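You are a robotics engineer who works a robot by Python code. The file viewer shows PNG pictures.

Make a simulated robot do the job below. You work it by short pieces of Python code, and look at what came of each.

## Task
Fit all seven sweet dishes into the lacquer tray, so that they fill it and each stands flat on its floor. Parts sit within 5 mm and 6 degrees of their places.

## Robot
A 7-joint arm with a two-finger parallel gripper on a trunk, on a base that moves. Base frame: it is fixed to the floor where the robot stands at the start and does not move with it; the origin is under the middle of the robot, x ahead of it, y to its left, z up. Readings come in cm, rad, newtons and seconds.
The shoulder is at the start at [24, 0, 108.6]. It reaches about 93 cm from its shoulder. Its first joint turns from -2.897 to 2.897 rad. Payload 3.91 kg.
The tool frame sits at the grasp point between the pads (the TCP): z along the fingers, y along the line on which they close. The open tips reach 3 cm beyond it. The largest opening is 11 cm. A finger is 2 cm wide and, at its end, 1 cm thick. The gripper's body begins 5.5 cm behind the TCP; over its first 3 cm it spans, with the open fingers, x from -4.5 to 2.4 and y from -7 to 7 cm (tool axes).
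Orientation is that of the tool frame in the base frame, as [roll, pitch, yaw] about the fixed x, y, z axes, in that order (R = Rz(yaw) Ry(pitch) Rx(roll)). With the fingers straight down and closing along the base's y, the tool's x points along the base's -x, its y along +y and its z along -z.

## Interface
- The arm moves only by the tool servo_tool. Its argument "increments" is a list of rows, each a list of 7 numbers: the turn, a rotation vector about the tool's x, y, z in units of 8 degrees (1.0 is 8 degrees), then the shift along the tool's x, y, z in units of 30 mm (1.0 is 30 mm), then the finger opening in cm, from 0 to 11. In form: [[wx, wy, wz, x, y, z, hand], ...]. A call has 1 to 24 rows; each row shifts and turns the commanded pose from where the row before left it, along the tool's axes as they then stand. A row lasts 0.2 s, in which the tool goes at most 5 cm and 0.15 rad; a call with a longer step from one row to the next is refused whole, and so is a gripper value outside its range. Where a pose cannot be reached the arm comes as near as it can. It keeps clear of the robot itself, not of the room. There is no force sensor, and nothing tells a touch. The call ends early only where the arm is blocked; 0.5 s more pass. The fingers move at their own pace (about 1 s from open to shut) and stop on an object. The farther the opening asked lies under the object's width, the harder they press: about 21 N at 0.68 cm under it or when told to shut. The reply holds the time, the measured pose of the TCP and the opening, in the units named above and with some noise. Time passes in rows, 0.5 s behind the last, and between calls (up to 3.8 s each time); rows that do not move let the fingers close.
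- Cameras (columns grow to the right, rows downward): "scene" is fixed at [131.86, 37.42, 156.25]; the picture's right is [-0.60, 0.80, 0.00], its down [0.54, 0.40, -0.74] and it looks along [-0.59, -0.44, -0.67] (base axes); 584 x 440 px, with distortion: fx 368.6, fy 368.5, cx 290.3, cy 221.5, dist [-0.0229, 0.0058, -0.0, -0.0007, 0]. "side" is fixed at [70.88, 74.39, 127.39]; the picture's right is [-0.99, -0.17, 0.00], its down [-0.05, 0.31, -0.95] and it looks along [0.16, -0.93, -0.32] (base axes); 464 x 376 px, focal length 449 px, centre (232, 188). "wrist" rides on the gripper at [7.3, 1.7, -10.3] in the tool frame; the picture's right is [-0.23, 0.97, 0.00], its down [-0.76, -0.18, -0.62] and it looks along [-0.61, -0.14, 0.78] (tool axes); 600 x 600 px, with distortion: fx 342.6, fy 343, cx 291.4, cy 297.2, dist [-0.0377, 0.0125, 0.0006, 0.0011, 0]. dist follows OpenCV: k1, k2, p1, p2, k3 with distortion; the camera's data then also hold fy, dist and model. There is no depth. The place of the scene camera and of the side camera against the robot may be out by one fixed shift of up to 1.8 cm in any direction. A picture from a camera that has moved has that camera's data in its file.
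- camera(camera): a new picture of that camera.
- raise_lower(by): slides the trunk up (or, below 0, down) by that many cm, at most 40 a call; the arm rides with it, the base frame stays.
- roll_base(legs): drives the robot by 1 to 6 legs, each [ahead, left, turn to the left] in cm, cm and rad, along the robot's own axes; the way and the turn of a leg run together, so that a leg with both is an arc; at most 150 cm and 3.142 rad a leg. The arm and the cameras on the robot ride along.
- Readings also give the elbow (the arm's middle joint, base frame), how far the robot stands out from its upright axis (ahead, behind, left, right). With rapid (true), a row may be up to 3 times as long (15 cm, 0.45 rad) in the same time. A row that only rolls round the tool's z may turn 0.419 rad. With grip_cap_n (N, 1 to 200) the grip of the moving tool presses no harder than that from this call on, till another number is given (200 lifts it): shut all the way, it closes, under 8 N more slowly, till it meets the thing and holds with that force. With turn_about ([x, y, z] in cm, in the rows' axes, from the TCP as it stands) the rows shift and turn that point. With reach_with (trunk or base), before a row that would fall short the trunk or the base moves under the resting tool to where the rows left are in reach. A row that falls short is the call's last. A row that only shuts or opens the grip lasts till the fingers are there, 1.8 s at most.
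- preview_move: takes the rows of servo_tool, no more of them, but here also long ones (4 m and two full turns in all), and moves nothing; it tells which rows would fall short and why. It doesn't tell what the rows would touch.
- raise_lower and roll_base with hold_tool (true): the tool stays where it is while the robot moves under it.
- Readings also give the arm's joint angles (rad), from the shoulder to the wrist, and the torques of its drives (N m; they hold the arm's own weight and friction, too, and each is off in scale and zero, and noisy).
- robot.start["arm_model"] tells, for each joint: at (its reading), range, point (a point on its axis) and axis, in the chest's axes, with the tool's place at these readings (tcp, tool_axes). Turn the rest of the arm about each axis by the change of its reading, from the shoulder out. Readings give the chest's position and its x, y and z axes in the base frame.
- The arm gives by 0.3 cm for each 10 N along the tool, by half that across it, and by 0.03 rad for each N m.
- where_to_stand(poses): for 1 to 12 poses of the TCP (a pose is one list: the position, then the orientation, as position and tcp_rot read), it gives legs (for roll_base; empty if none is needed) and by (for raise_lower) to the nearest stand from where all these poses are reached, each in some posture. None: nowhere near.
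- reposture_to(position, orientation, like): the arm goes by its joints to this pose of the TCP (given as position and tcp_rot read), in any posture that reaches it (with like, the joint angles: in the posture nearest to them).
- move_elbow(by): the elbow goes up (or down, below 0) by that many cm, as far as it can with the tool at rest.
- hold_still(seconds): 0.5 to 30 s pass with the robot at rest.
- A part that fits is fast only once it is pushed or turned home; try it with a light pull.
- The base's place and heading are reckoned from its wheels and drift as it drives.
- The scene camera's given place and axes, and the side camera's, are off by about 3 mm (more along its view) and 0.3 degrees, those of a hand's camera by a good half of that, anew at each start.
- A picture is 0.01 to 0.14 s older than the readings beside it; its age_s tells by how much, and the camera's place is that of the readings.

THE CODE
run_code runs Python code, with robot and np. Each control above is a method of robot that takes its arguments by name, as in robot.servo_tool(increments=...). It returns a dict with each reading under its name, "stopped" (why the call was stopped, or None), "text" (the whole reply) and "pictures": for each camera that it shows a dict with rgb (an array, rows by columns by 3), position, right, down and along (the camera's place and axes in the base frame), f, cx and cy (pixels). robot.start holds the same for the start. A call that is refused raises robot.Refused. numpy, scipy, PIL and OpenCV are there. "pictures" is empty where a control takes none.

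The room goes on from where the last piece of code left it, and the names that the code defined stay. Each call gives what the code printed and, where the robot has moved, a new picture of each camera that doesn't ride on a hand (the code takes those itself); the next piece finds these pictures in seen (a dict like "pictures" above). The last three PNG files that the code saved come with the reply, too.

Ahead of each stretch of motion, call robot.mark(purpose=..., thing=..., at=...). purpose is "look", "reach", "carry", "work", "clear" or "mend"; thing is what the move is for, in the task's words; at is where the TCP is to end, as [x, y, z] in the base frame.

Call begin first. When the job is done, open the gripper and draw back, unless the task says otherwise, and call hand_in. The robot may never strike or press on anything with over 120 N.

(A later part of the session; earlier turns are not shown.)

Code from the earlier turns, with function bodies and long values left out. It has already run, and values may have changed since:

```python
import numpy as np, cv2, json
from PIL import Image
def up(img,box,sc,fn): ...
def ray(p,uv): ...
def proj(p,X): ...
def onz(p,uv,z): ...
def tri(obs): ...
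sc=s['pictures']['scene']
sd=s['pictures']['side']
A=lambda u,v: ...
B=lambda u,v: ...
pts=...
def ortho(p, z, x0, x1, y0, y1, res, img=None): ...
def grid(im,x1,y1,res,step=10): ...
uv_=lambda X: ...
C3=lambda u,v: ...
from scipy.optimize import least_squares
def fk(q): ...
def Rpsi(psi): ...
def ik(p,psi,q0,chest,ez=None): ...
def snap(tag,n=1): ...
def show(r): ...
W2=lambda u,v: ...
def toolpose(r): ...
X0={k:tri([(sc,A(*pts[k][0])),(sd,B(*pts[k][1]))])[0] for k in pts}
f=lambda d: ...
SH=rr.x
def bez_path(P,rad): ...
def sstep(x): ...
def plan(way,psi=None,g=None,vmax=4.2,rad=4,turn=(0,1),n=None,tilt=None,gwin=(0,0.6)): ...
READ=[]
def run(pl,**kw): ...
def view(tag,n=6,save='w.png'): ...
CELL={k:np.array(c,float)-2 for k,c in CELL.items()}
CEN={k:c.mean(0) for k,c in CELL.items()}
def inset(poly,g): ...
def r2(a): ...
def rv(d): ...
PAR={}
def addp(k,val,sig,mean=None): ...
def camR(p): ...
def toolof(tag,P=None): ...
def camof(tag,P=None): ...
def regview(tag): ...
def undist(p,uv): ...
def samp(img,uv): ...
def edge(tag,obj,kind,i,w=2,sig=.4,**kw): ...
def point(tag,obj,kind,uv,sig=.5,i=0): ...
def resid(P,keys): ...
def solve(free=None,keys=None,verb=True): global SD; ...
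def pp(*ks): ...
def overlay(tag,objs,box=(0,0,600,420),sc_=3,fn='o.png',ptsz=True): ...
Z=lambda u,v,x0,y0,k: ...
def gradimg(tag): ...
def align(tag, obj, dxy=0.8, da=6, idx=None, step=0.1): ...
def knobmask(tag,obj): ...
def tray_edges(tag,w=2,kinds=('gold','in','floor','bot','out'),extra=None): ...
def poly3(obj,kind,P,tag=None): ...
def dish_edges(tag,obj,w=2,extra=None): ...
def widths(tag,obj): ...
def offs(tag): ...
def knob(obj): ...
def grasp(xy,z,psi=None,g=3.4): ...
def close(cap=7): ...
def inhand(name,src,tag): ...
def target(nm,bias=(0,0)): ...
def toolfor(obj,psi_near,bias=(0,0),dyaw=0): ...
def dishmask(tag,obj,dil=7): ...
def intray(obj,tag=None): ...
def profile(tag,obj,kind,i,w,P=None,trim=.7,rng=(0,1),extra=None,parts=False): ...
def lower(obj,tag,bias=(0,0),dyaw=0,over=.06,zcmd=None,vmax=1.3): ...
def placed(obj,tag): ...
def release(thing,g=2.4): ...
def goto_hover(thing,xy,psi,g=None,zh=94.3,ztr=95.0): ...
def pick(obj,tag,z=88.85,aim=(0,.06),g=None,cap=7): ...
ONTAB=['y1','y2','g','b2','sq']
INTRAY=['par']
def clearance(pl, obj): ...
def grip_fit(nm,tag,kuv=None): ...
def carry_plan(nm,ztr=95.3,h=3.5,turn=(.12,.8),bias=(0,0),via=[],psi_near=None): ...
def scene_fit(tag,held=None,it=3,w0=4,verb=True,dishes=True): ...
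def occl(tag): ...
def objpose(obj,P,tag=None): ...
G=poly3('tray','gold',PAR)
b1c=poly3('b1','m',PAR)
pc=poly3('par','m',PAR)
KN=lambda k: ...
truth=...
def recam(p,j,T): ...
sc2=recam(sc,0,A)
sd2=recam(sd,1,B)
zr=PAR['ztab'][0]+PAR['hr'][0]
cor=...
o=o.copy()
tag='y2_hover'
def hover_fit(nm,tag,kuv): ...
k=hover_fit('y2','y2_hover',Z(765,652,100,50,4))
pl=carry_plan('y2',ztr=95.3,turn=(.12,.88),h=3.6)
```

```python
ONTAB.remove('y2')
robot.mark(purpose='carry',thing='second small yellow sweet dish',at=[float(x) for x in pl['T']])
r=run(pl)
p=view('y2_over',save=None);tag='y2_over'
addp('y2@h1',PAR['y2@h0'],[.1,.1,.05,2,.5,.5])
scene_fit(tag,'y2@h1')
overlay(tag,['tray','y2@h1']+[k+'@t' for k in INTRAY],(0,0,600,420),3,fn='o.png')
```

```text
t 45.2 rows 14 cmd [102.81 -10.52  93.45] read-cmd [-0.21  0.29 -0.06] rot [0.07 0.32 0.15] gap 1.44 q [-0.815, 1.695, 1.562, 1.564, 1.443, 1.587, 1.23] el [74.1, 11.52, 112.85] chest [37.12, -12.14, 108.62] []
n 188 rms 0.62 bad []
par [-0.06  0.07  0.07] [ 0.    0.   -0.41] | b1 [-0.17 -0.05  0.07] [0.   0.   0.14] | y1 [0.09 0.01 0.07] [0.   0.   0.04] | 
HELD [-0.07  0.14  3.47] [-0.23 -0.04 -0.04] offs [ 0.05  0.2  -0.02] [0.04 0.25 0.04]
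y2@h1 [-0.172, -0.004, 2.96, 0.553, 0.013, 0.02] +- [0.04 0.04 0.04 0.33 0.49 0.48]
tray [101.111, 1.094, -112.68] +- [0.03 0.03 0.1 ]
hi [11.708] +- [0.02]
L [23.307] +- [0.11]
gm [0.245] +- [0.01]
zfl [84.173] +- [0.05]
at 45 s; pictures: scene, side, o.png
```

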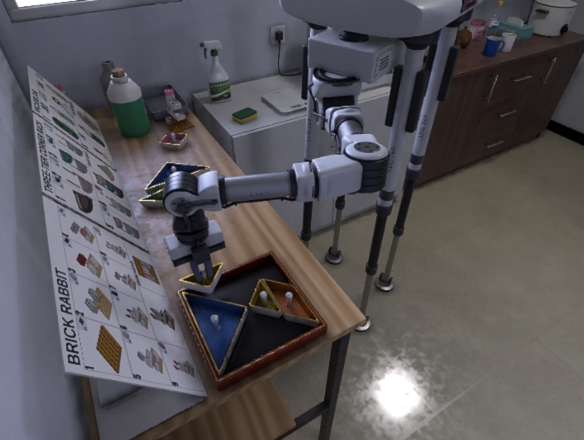

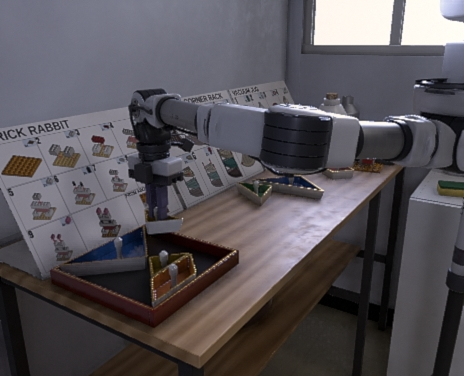

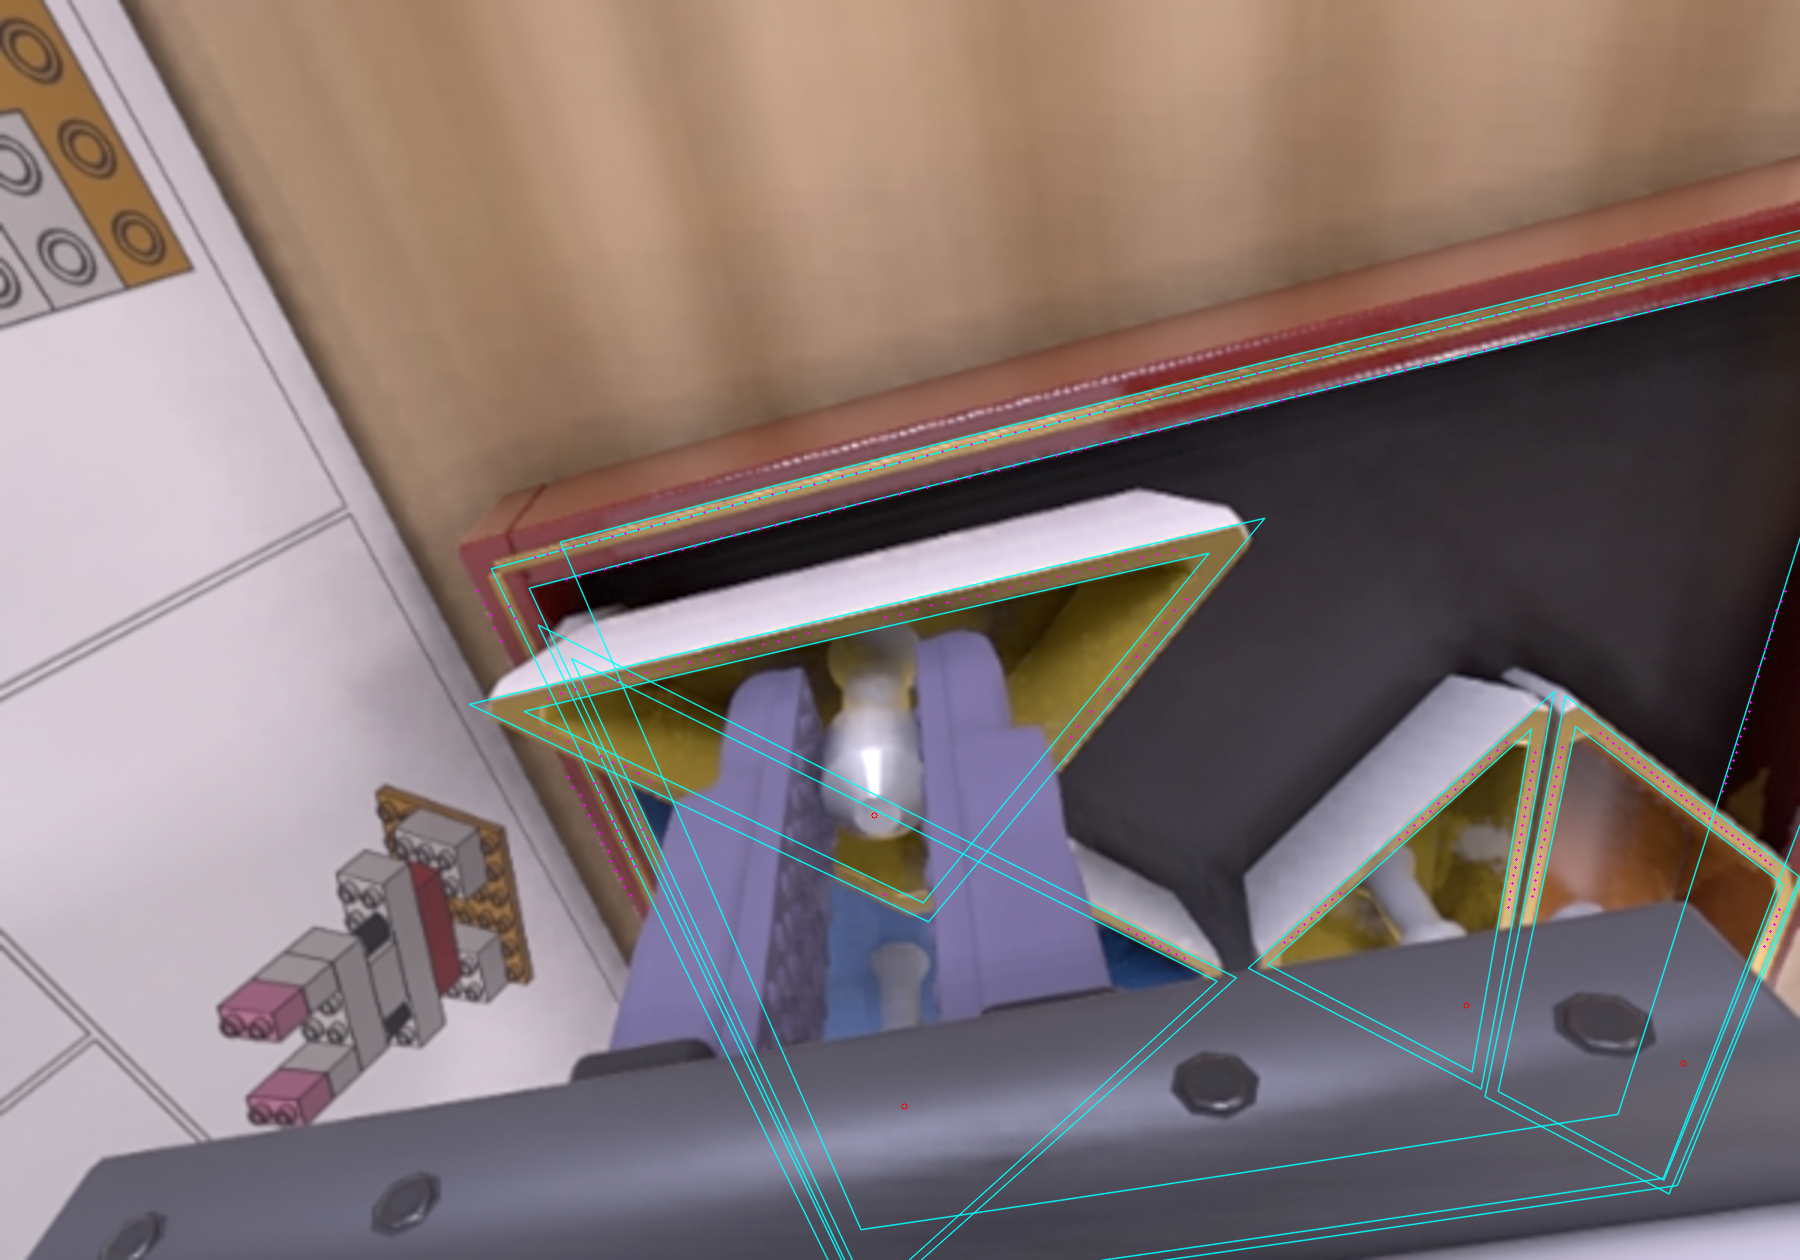

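```python
r=lower('y2@h1','y2_over',bias=(-.02,.07),over=.03)
p=view('y2_down',save=None);tag='y2_down'
addp('y2@h2',PAR['y2@h1'],[.1,.1,.08,2,.5,.5])
scene_fit(tag,'y2@h2');print(r['joint torques'],READ[-2][1]['joint torques']);pp('dzt','hr','ztab')
overlay(tag,['tray','y2@h2']+[k+'@t' for k in INTRAY],(0,0,600,420),3,fn='o.png',ptsz=False)
```

```text
t 46.7 rows 6 cmd [102.72 -10.54  89.95] read-cmd [-0.08  0.23  0.05] rot [0.09 0.06 0.06] gap 1.44 q [-0.82, 1.653, 1.606, 1.581, 1.487, 1.539, 1.22] el [74.02, 11.43, 111.38] chest [37.11, -12.14, 108.62] []
n 199 rms 0.61 bad []
par [-0.06  0.06  0.06] [ 0.    0.   -0.43] | b1 [-0.16 -0.05  0.06] [0.   0.   0.07] | y1 [0.08 0.   0.06] [0.   0.   0.05] | 
HELD [-0.03  0.03  0.01] [-0.16  0.02  0.03] offs [-0.01  0.23  0.03] [0.06 0.16 0.08]
y2@h2 [-0.18, -0.012, 2.967, 0.537, 0.009, 0.023] +- [0.04 0.04 0.05 0.33 0.49 0.49]
tray [101.106, 1.096, -112.689] +- [0.03 0.03 0.1 ]
hi [11.706] +- [0.02]
L [23.319] +- [0.09]
gm [0.247] +- [0.01]
zfl [84.173] +- [0.04]
[-1.17, 17.42, -9.91, -0.95, 0.13, -0.05, 0.12] [-1.38, 18.34, -9.98, -0.5, 0.22, -0.09, 0.04]
dzt [0.059] +- [0.04]
hr [2.831] +- [0.04]
ztab [83.384] +- [0.05]
at 47 s; pictures: scene, side, o.png
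```

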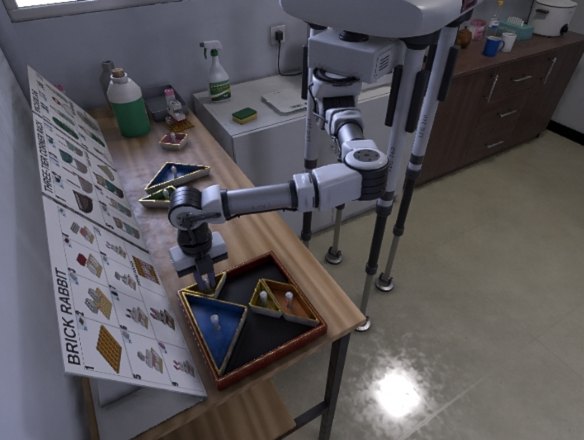

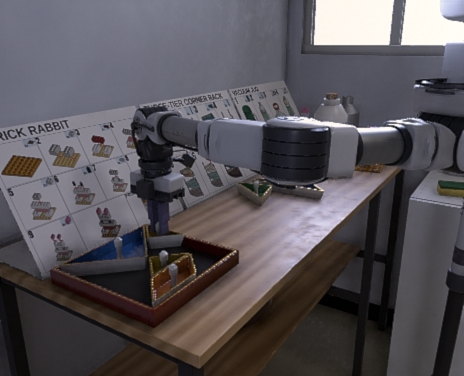

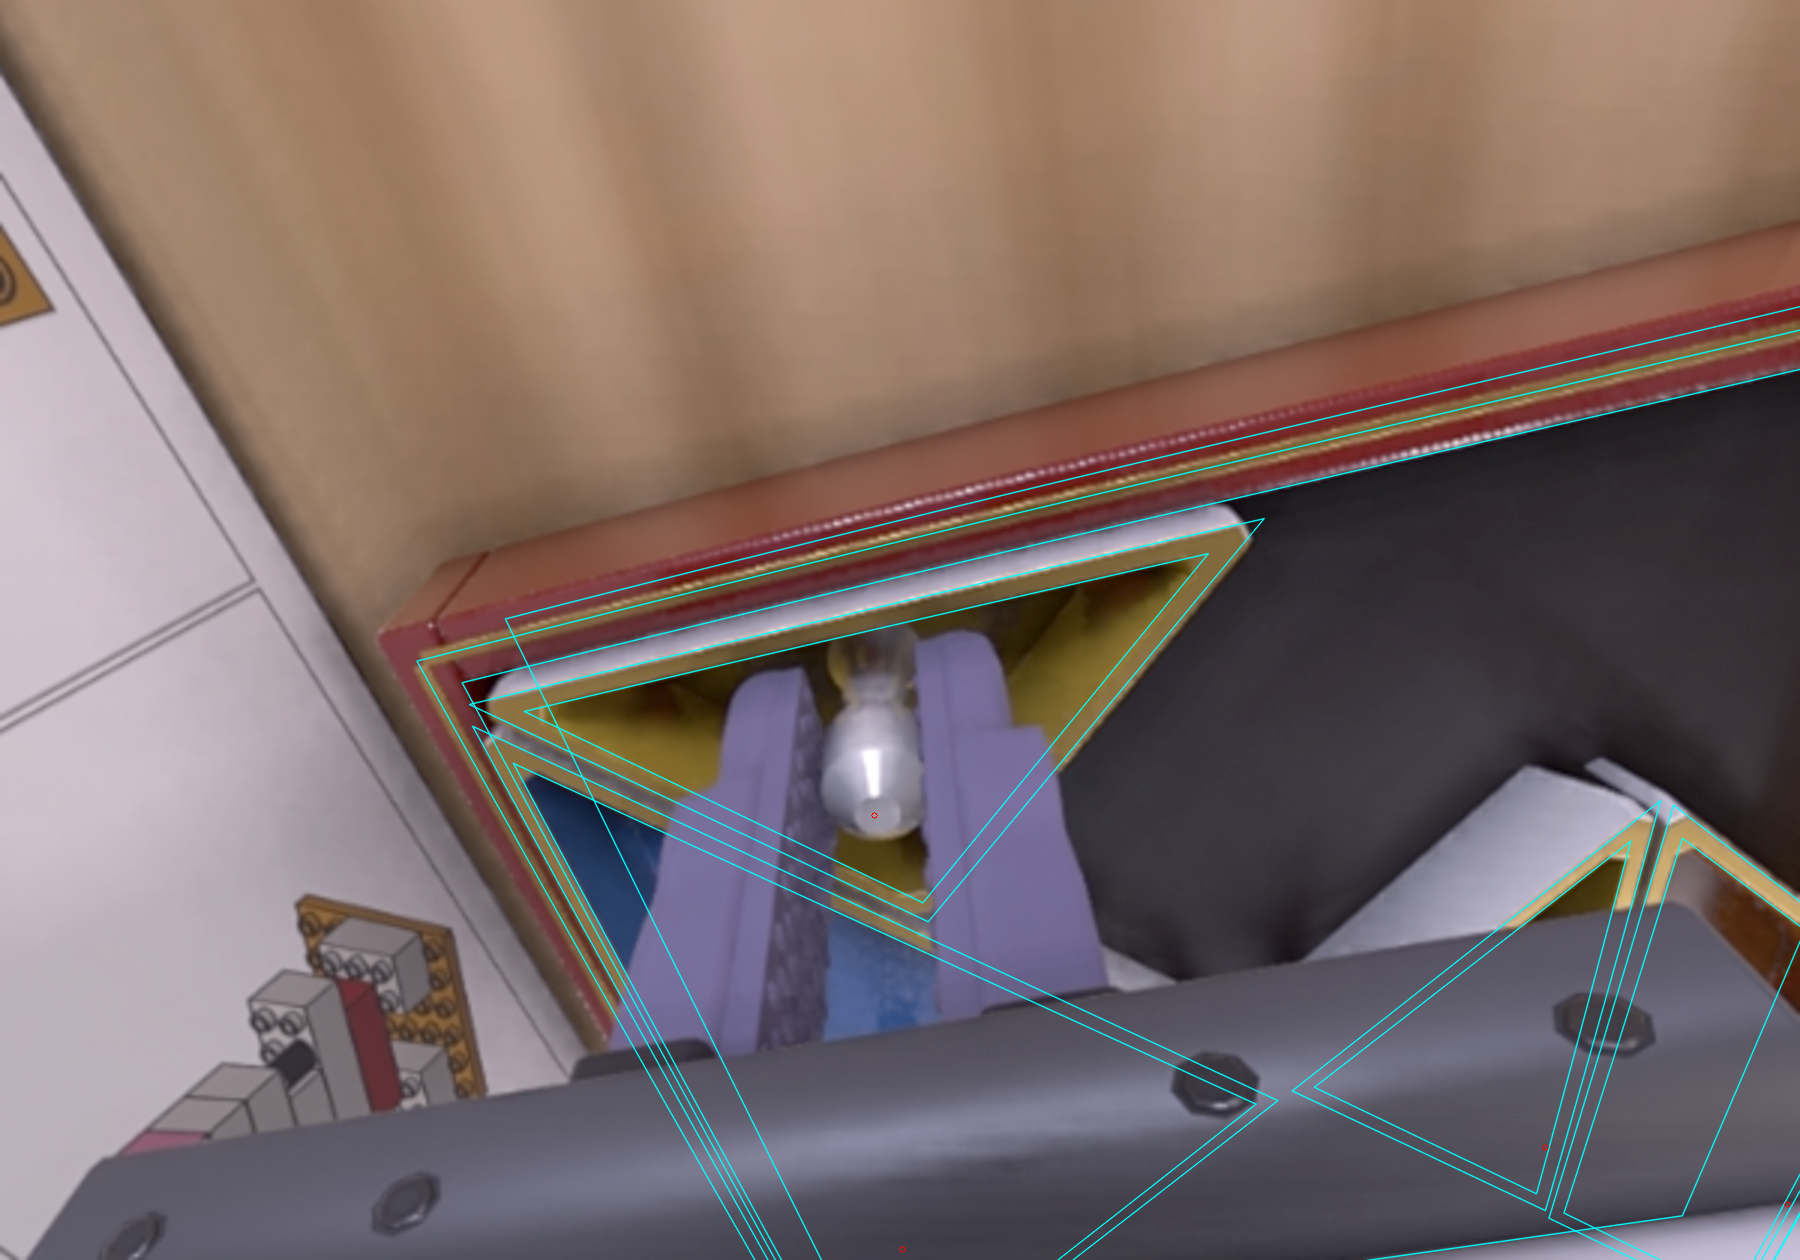

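```python
placed('y2@h2','y2_down');INTRAY.append('y2')
OFF=np.array([-.07,.2,.08])
r=release('second small yellow sweet dish',2.1)
r=goto_hover('green sweet dish',PAR['g'][:2],-128,g=2.4,zh=93.8)
p=view('g_hover',save=None);tag='g_hover';regview(tag)
align(tag,'g',dxy=.9,da=5)
overlay(tag,['g','b2'],(0,0,600,400),3,fn='o.png')
```

```text
t 47.5 rows 1 cmd [102.72 -10.54  89.95] read-cmd [-0.08  0.23  0.05] rot [0.03 0.21 0.23] gap 2.08 q [-0.82, 1.653, 1.606, 1.581, 1.487, 1.539, 1.222] el [74.11, 12.02, 111.63] chest [37.11, -12.14, 108.62] []
every row is in reach [[102.7, -10.5, 90.6], [102.7, -10.5, 92.6], [102.0, -12.1, 94.9], [100.3, -15.7, 94.8], [98.6, -19.2, 94.7], [96.9, -22.8, 94.6]]
t 50.8 rows 14 cmd [ 86.02 -46.    93.8 ] read-cmd [-0.1   0.19 -0.03] rot [-0.05 -0.15  0.34] gap 2.38 q [-0.161, 1.731, 1.566, 1.745, 1.414, 1.548, 0.648] el [82.76, -9.8, 114.58] chest [37.04, -12.24, 108.91] []
align g (np.float64(1.0192838523414356), np.float64(0.0), array([ 0.3, -0. ,  0. ]))
at 51 s; pictures: scene, side, o.png
```

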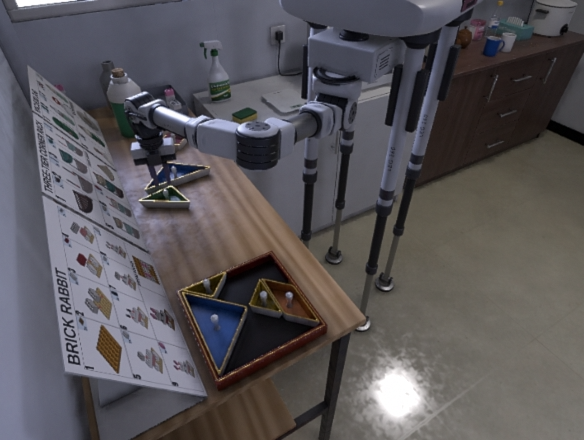

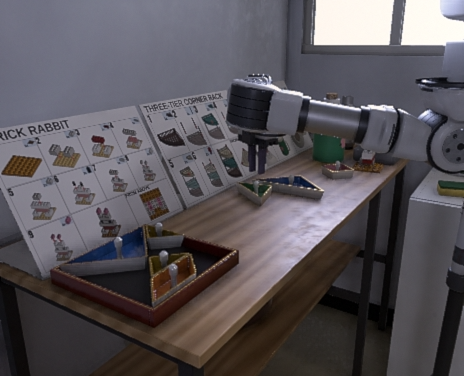

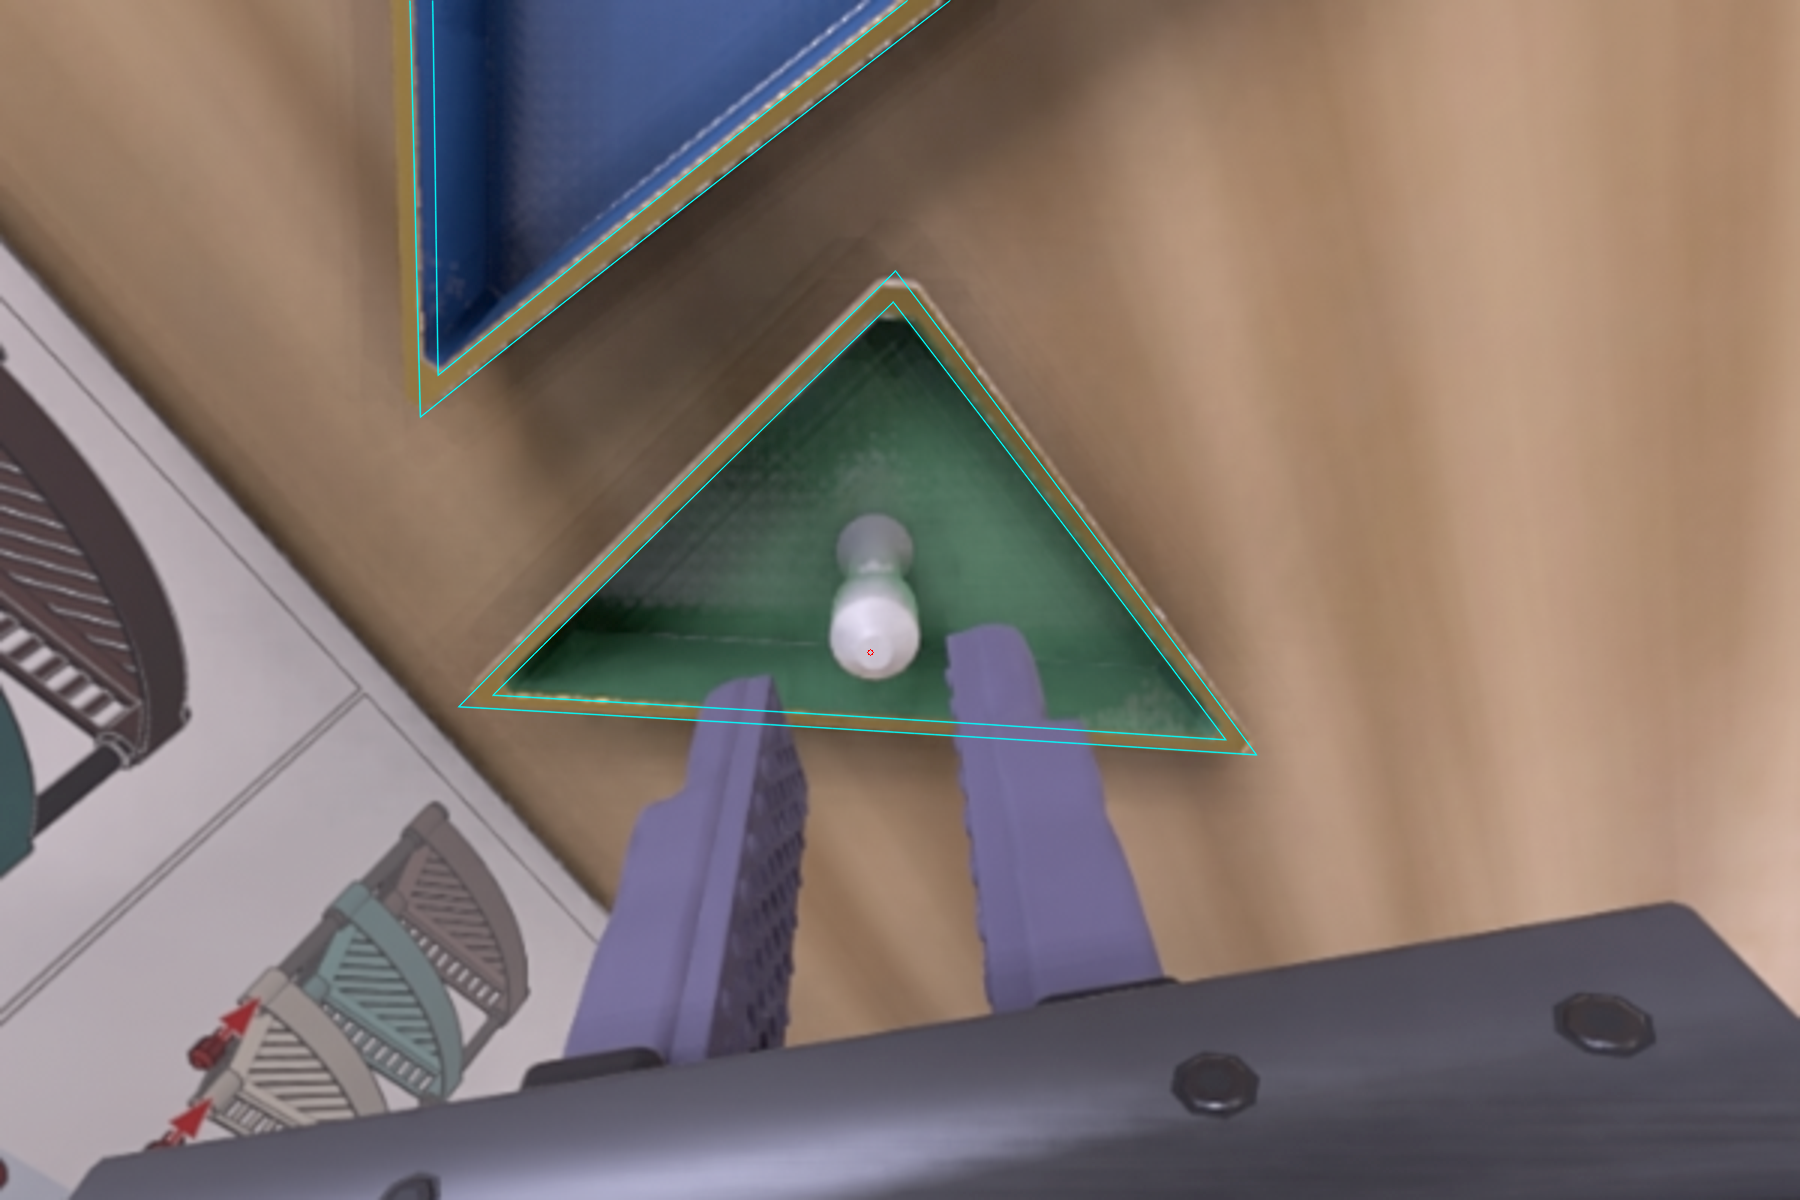

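```python
align('g_hover','b2',dxy=.6,da=2);dish_edges('g_hover','b2',w=3)
k=hover_fit('g','g_hover',Z(874,655,0,0,3));pp('b2')
assert np.abs(k[:2]).max()<.7
r=pick('g','g_hover',z=88.85)
p=view('g_grip',save=None)
grip_fit('g','g_grip')
overlay('g_grip',['g@h0','b2'],(0,0,600,380),3,fn='o.png')
pl=carry_plan('g',ztr=95.3,turn=(.12,.88),h=3.6)
```

```text
align b2 (np.float64(1.174107751732193), np.float64(0.0), array([-0.1, -0. ,  0. ]))
n 204 rms 0.6 bad []
knob in tool [-0.25 -0.04  5.65] (array([0.01, 0.09, 0.15]), array([-0.1 , -0.18,  0.39]))
g [86.18, -45.794, -100.0] +- [0.1  0.1  0.22]
kn_g [-0.057, 0.048] +- [0.04 0.04]
b2 [76.371, -53.584, -109.127] +- [1.89 0.66 0.28]
t 51.9 rows 4 cmd [ 86.27 -45.87  88.85] read-cmd [-0.01  0.18  0.03] rot [ 0.16 -0.17 -0.17] gap 2.38 q [-0.162, 1.67, 1.639, 1.752, 1.485, 1.487, 0.656] el [82.95, -9.57, 112.27] chest [37.04, -12.24, 108.91] []
t 53.3 rows 1 cmd [ 86.27 -45.87  88.85] read-cmd [-0.01  0.19  0.04] rot [ 0.16 -0.17 -0.17] gap 1.5 q [-0.162, 1.672, 1.639, 1.752, 1.485, 1.487, 0.656] el [82.95, -9.57, 112.27] chest [37.04, -12.24, 108.91] []
n 207 rms 0.6 bad []
g@h0 [0.163, 0.02, 2.716, 28.288, -0.323, -0.228] +- [0.03 0.03 0.06 0.2  0.41 0.73]
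L [23.318] +- [0.09]
gm [0.246] +- [0.01]
[91.04 -3.01 89.73] -140.9763589010164 16 [(84.0, 1.6, 9.0), (85.9, 2.7, 9.0), (89.1, 4.6, 9.0), (89.8, 6.2, 9.0), (89.8, 7.3, 9.0), (89.8, 8.5, 9.0), (89.8, 9.7, 9.0), (89.8, 10.8, 9.0), (89.8, 12.0, 9.0), (89.8, 13.2, 9.0), (89.8, 14.4, 9.0), (89.8, 15.6, 9.0), (89.8, 16.8, 9.0), (89.7, 17.6, 9.0), (88.4, 17.2, 9.0), (87.8, 16.9, 9.0)]
every row is in reach
at 53 s; pictures: scene, side, o.png
```

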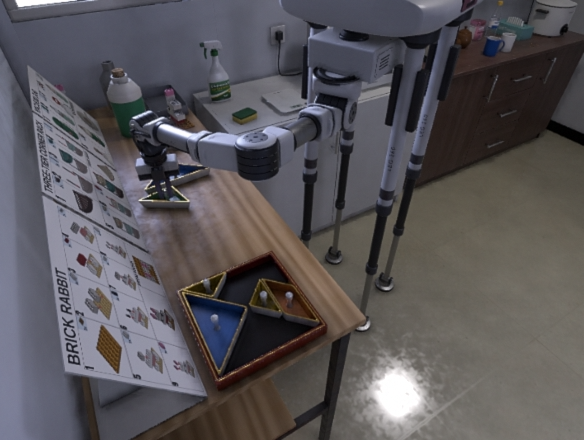

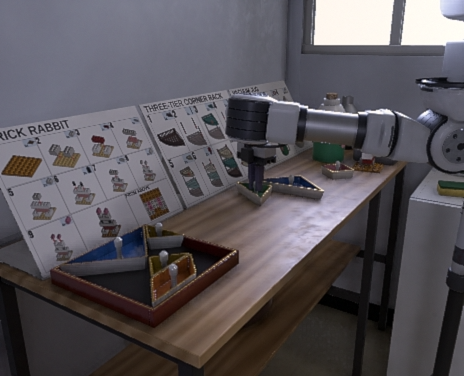

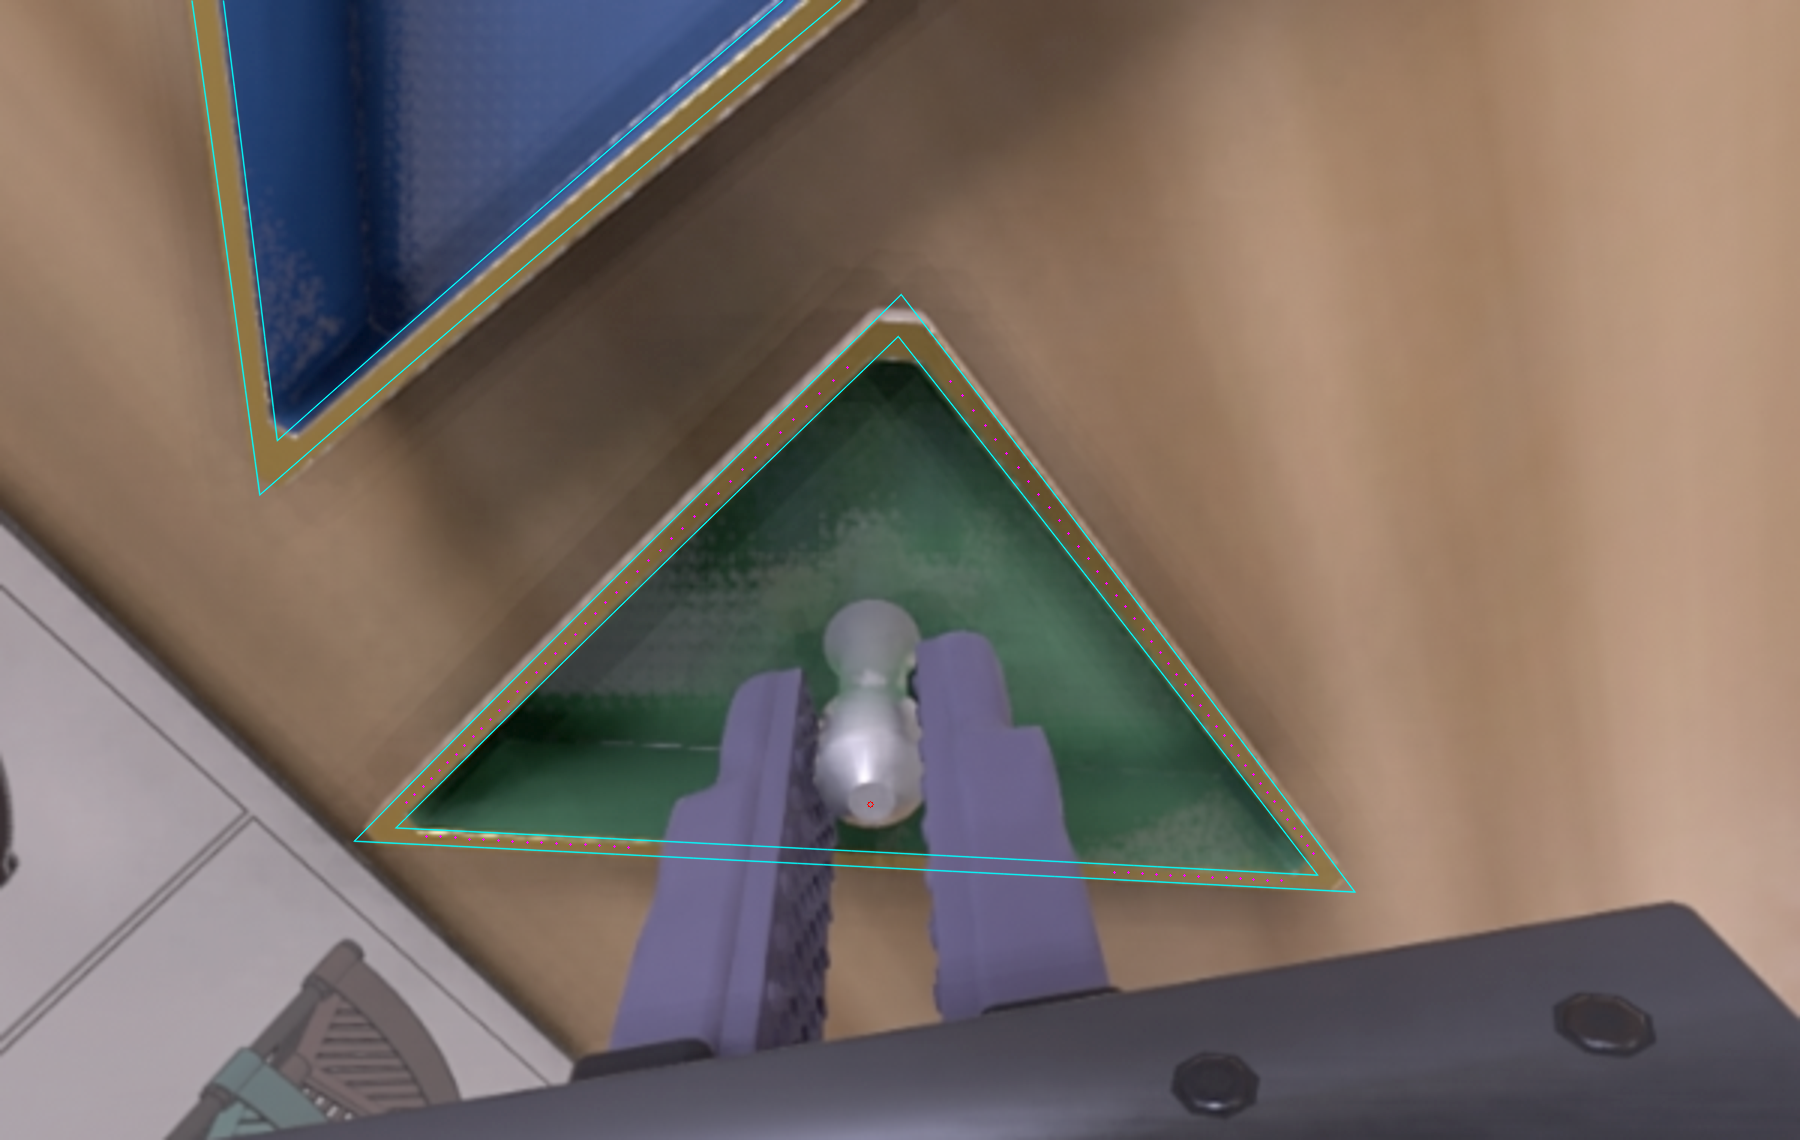

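```python
ONTAB.remove('g')
robot.mark(purpose='carry',thing='green sweet dish',at=[float(x) for x in pl['T']])
r=run(pl)
p=view('g_over',save=None);tag='g_over'
addp('g@h1',PAR['g@h0'],[.1,.1,.05,2,.5,.5])
scene_fit(tag,'g@h1')
overlay(tag,['tray','g@h1']+[k+'@t' for k in INTRAY],(0,0,600,420),3,fn='o.png')
```

```text
t 57.0 rows 16 cmd [91.11 -3.21 93.25] read-cmd [-0.08  0.46  0.15] rot [ 0.18 -0.08  0.03] gap 1.49 q [-1.199, 1.627, 1.478, 1.991, 1.485, 1.634, 1.665] el [63.39, 20.2, 111.46] chest [37.1, -12.14, 109.0] []
n 221 rms 0.62 bad []
par [-0.09  0.03  0.02] [ 0.    0.   -0.49] | b1 [-0.18 -0.03  0.02] [0.   0.   0.14] | y1 [ 0.01 -0.04  0.02] [0.   0.   0.08] | y2 [ 0.06 -0.02  0.02] [ 0.    0.   -0.11] | 
HELD [-0.01  0.07  3.67] [-0.19  0.07  0.03] offs [0.   0.16 0.13] [ 0.15 -0.11  0.  ]
g@h1 [0.163, 0.025, 2.706, 28.324, -0.152, -0.207] +- [0.03 0.03 0.04 0.18 0.32 0.43]
tray [101.106, 1.088, -112.68] +- [0.03 0.03 0.09]
hi [11.704] +- [0.02]
L [23.376] +- [0.09]
gm [0.254] +- [0.01]
zfl [84.181] +- [0.04]
at 57 s; pictures: scene, side, o.png
```

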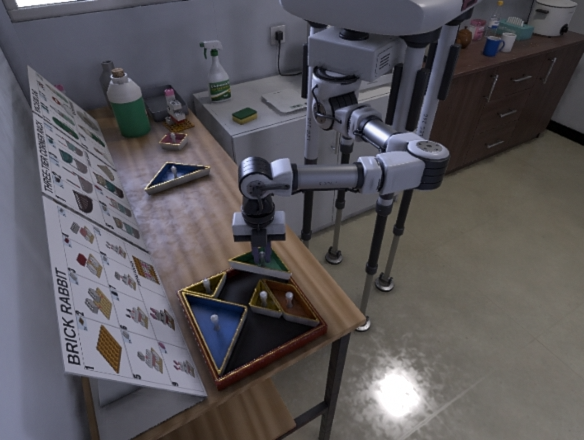

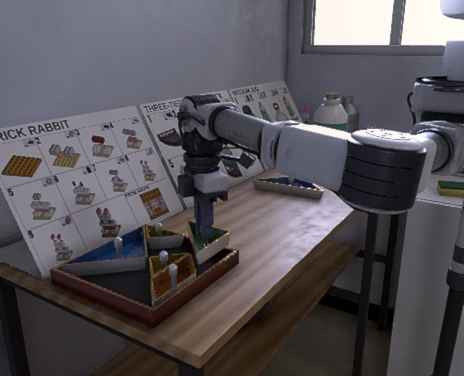

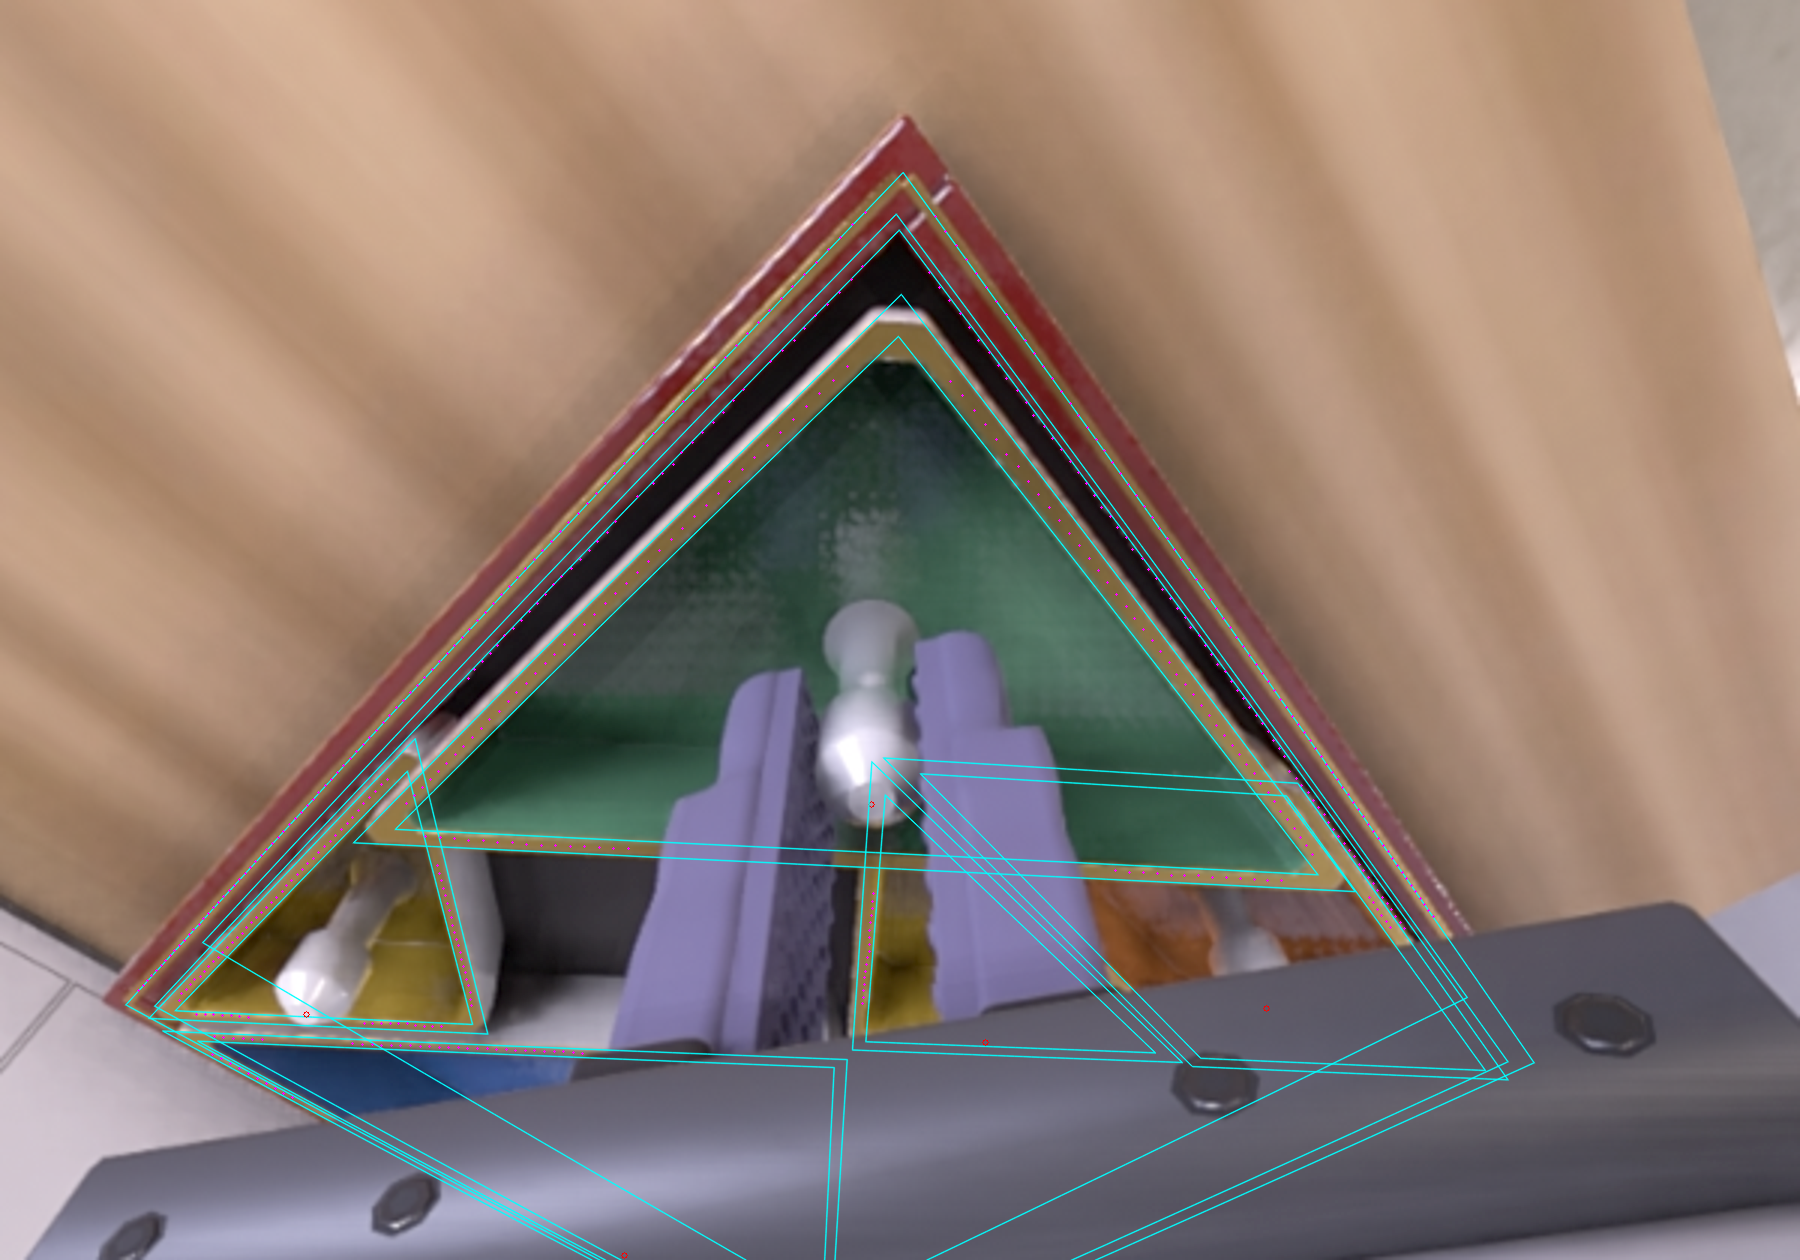

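```python
r=lower('g@h1','g_over',bias=(-.01,.02),over=.03)
p=view('g_down',save=None);tag='g_down'
addp('g@h2',PAR['g@h1'],[.1,.1,.08,2,.5,.5])
scene_fit(tag,'g@h2');print(r['joint torques'],READ[-2][1]['joint torques']);pp('dzt','hr','ztab')
overlay(tag,['tray','g@h2']+[k+'@t' for k in INTRAY],(0,0,600,420),3,fn='o.png',ptsz=False)
```

```text
t 58.4 rows 6 cmd [91.06 -3.19 89.55] read-cmd [-0.03  0.18  0.14] rot [ 0.25 -0.17  0.06] gap 1.5 q [-1.201, 1.585, 1.548, 2.0, 1.553, 1.587, 1.663] el [63.27, 20.29, 109.4] chest [37.1, -12.14, 109.0] []
n 231 rms 0.63 bad [(('g_down', 'tray', 'in', 0), [0.0, -2.0])]
par [-0.09  0.03  0.02] [ 0.    0.   -0.51] | b1 [-0.18 -0.03  0.02] [0.   0.   0.16] | y1 [-0.01 -0.04  0.02] [ 0.    0.   -0.11] | y2 [ 0.05 -0.    0.02] [ 0.    0.   -0.02] | 
HELD [-0.02  0.06 -0.  ] [ 0.   -0.11  0.05] offs [0.05 0.17 0.16] [ 0.08 -0.14  0.06]
g@h2 [0.171, 0.021, 2.697, 28.317, 0.033, -0.256] +- [0.03 0.03 0.05 0.18 0.32 0.45]
tray [101.107, 1.089, -112.677] +- [0.03 0.03 0.09]
hi [11.7] +- [0.02]
L [23.384] +- [0.09]
gm [0.256] +- [0.01]
zfl [84.188] +- [0.04]
[-1.65, 13.36, -8.15, 0.18, 0.13, -0.03, 0.2] [-1.02, 14.3, -9.18, -0.46, 0.25, -0.06, 0.08]
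dzt [0.018] +- [0.04]
hr [2.82] +- [0.04]
ztab [83.394] +- [0.05]
at 58 s; pictures: scene, side, o.png
```

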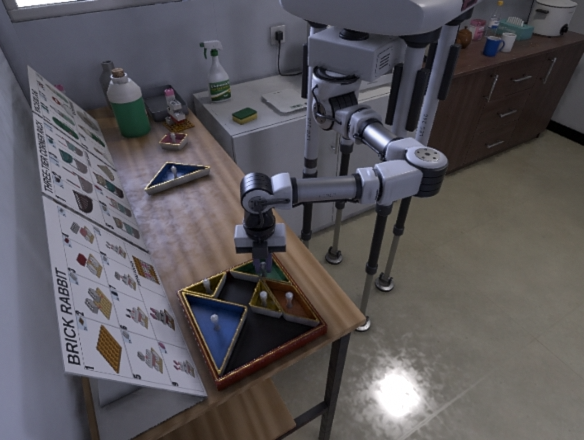

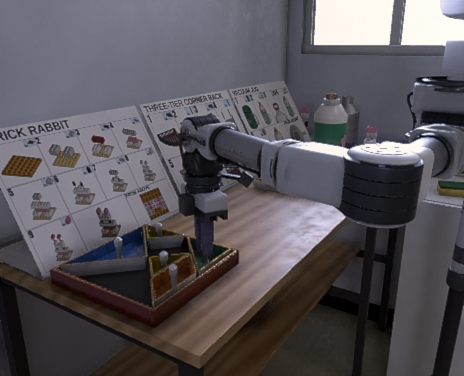

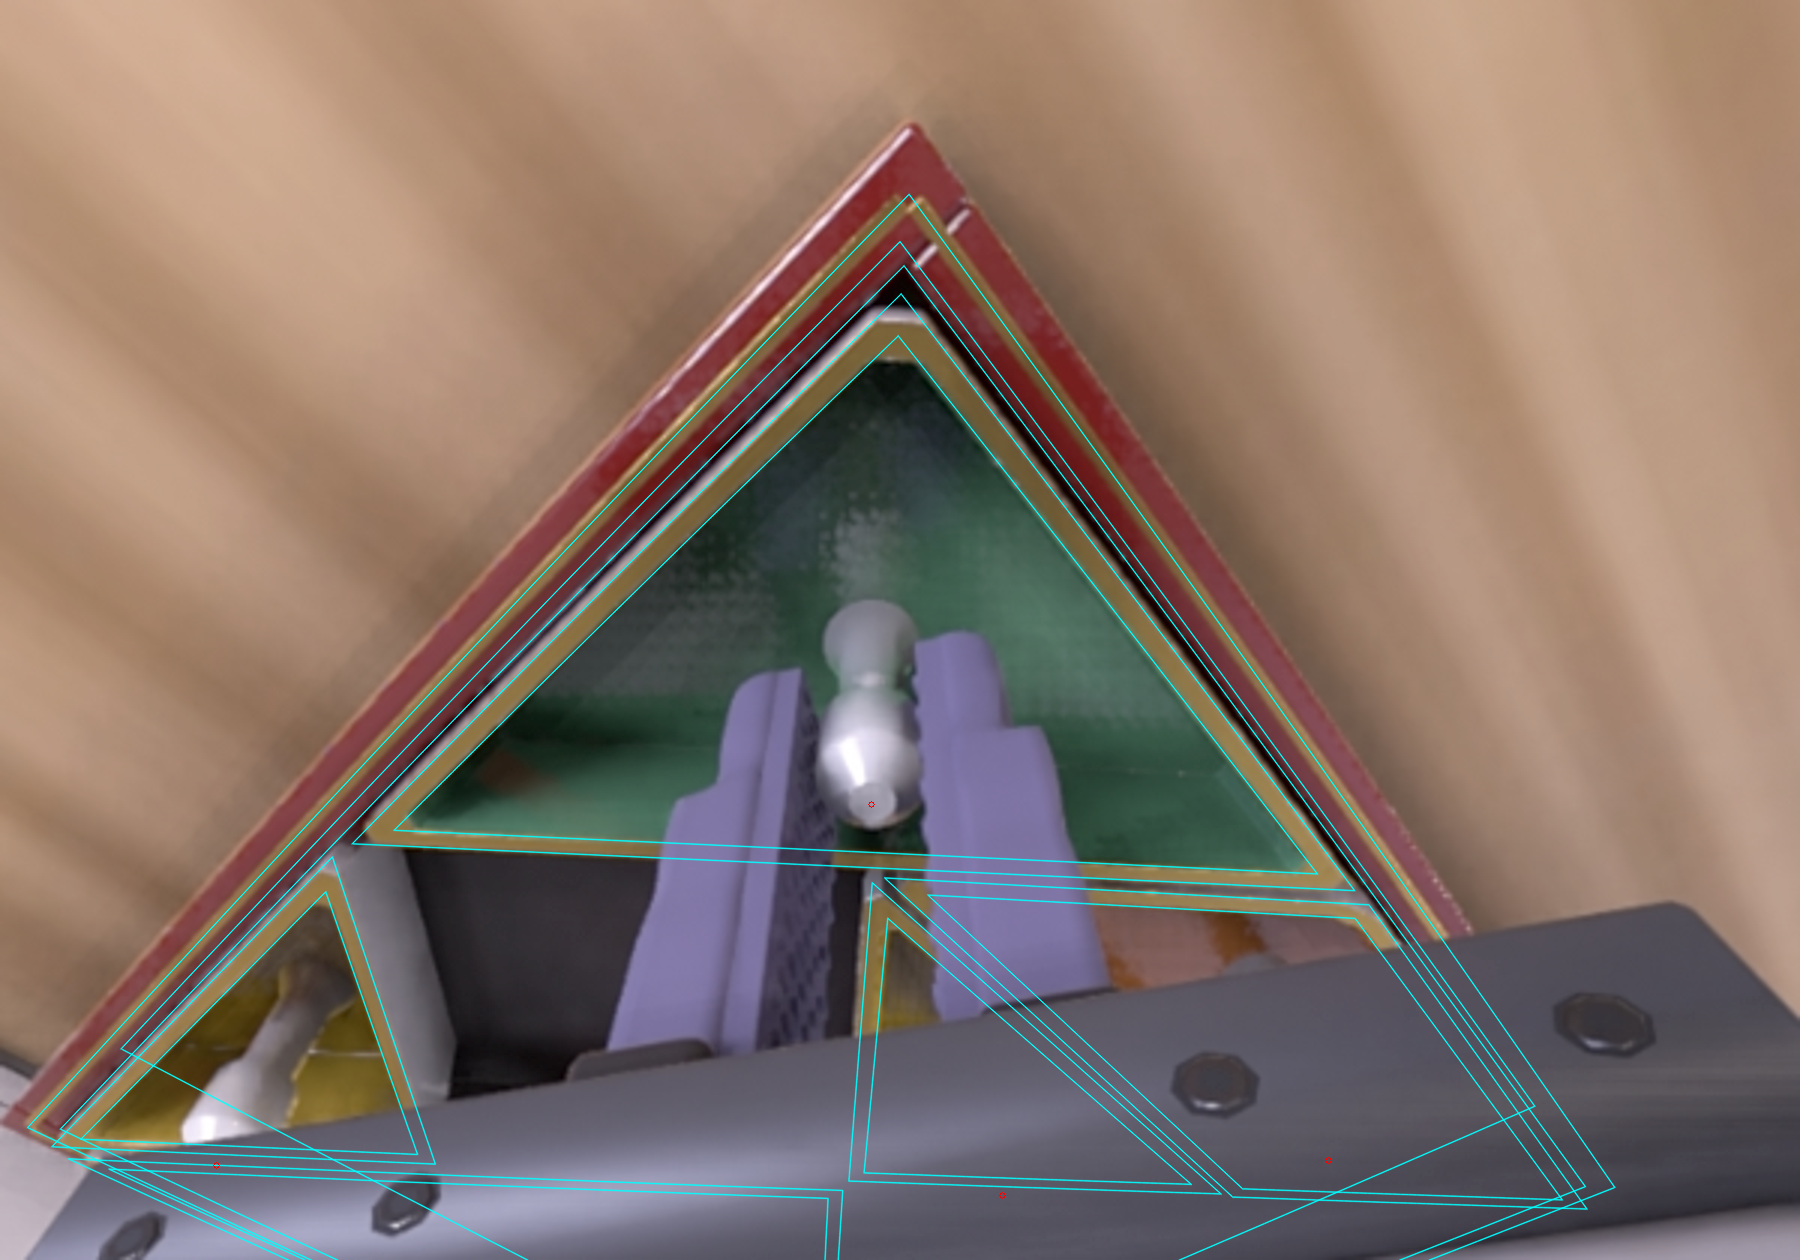

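```python
placed('g@h2','g_down');INTRAY.append('g')
OFF=np.array([-.02,.17,.1])
r=release('green sweet dish',2.4)
r=goto_hover('second large blue sweet dish',[76.5,-53.6],-116,zh=93.8)
p=view('b2_hover',save=None);tag='b2_hover';regview(tag)
align(tag,'b2',dxy=.7,da=3)
overlay(tag,['b2','sq'],(0,0,600,400),3,fn='o.png')
```

```text
t 59.2 rows 1 cmd [91.06 -3.19 89.55] read-cmd [-0.1   0.28  0.04] rot [ 0.25 -0.17  0.06] gap 2.36 q [-1.203, 1.583, 1.552, 2.0, 1.555, 1.585, 1.663] el [63.27, 20.01, 109.73] chest [37.1, -12.14, 108.99] []
every row is in reach [[91.1, -3.2, 90.2], [91.1, -3.2, 92.3], [90.6, -4.7, 94.9], [89.5, -8.6, 94.9], [88.4, -12.5, 94.8], [87.2, -16.4, 94.7]]
t 63.2 rows 17 cmd [ 76.52 -53.77  93.8 ] read-cmd [-0.03  0.33  0.03] rot [ 0.11 -0.16  0.09] gap 2.36 q [0.066, 1.754, 1.581, 1.772, 1.396, 1.525, 0.194] el [82.06, -17.72, 115.47] chest [37.07, -12.14, 108.96] []
align b2 (np.float64(1.1332172168888484), np.float64(0.0), array([ 0.3, -0. ,  0. ]))
at 63 s; pictures: scene, side, o.png
```

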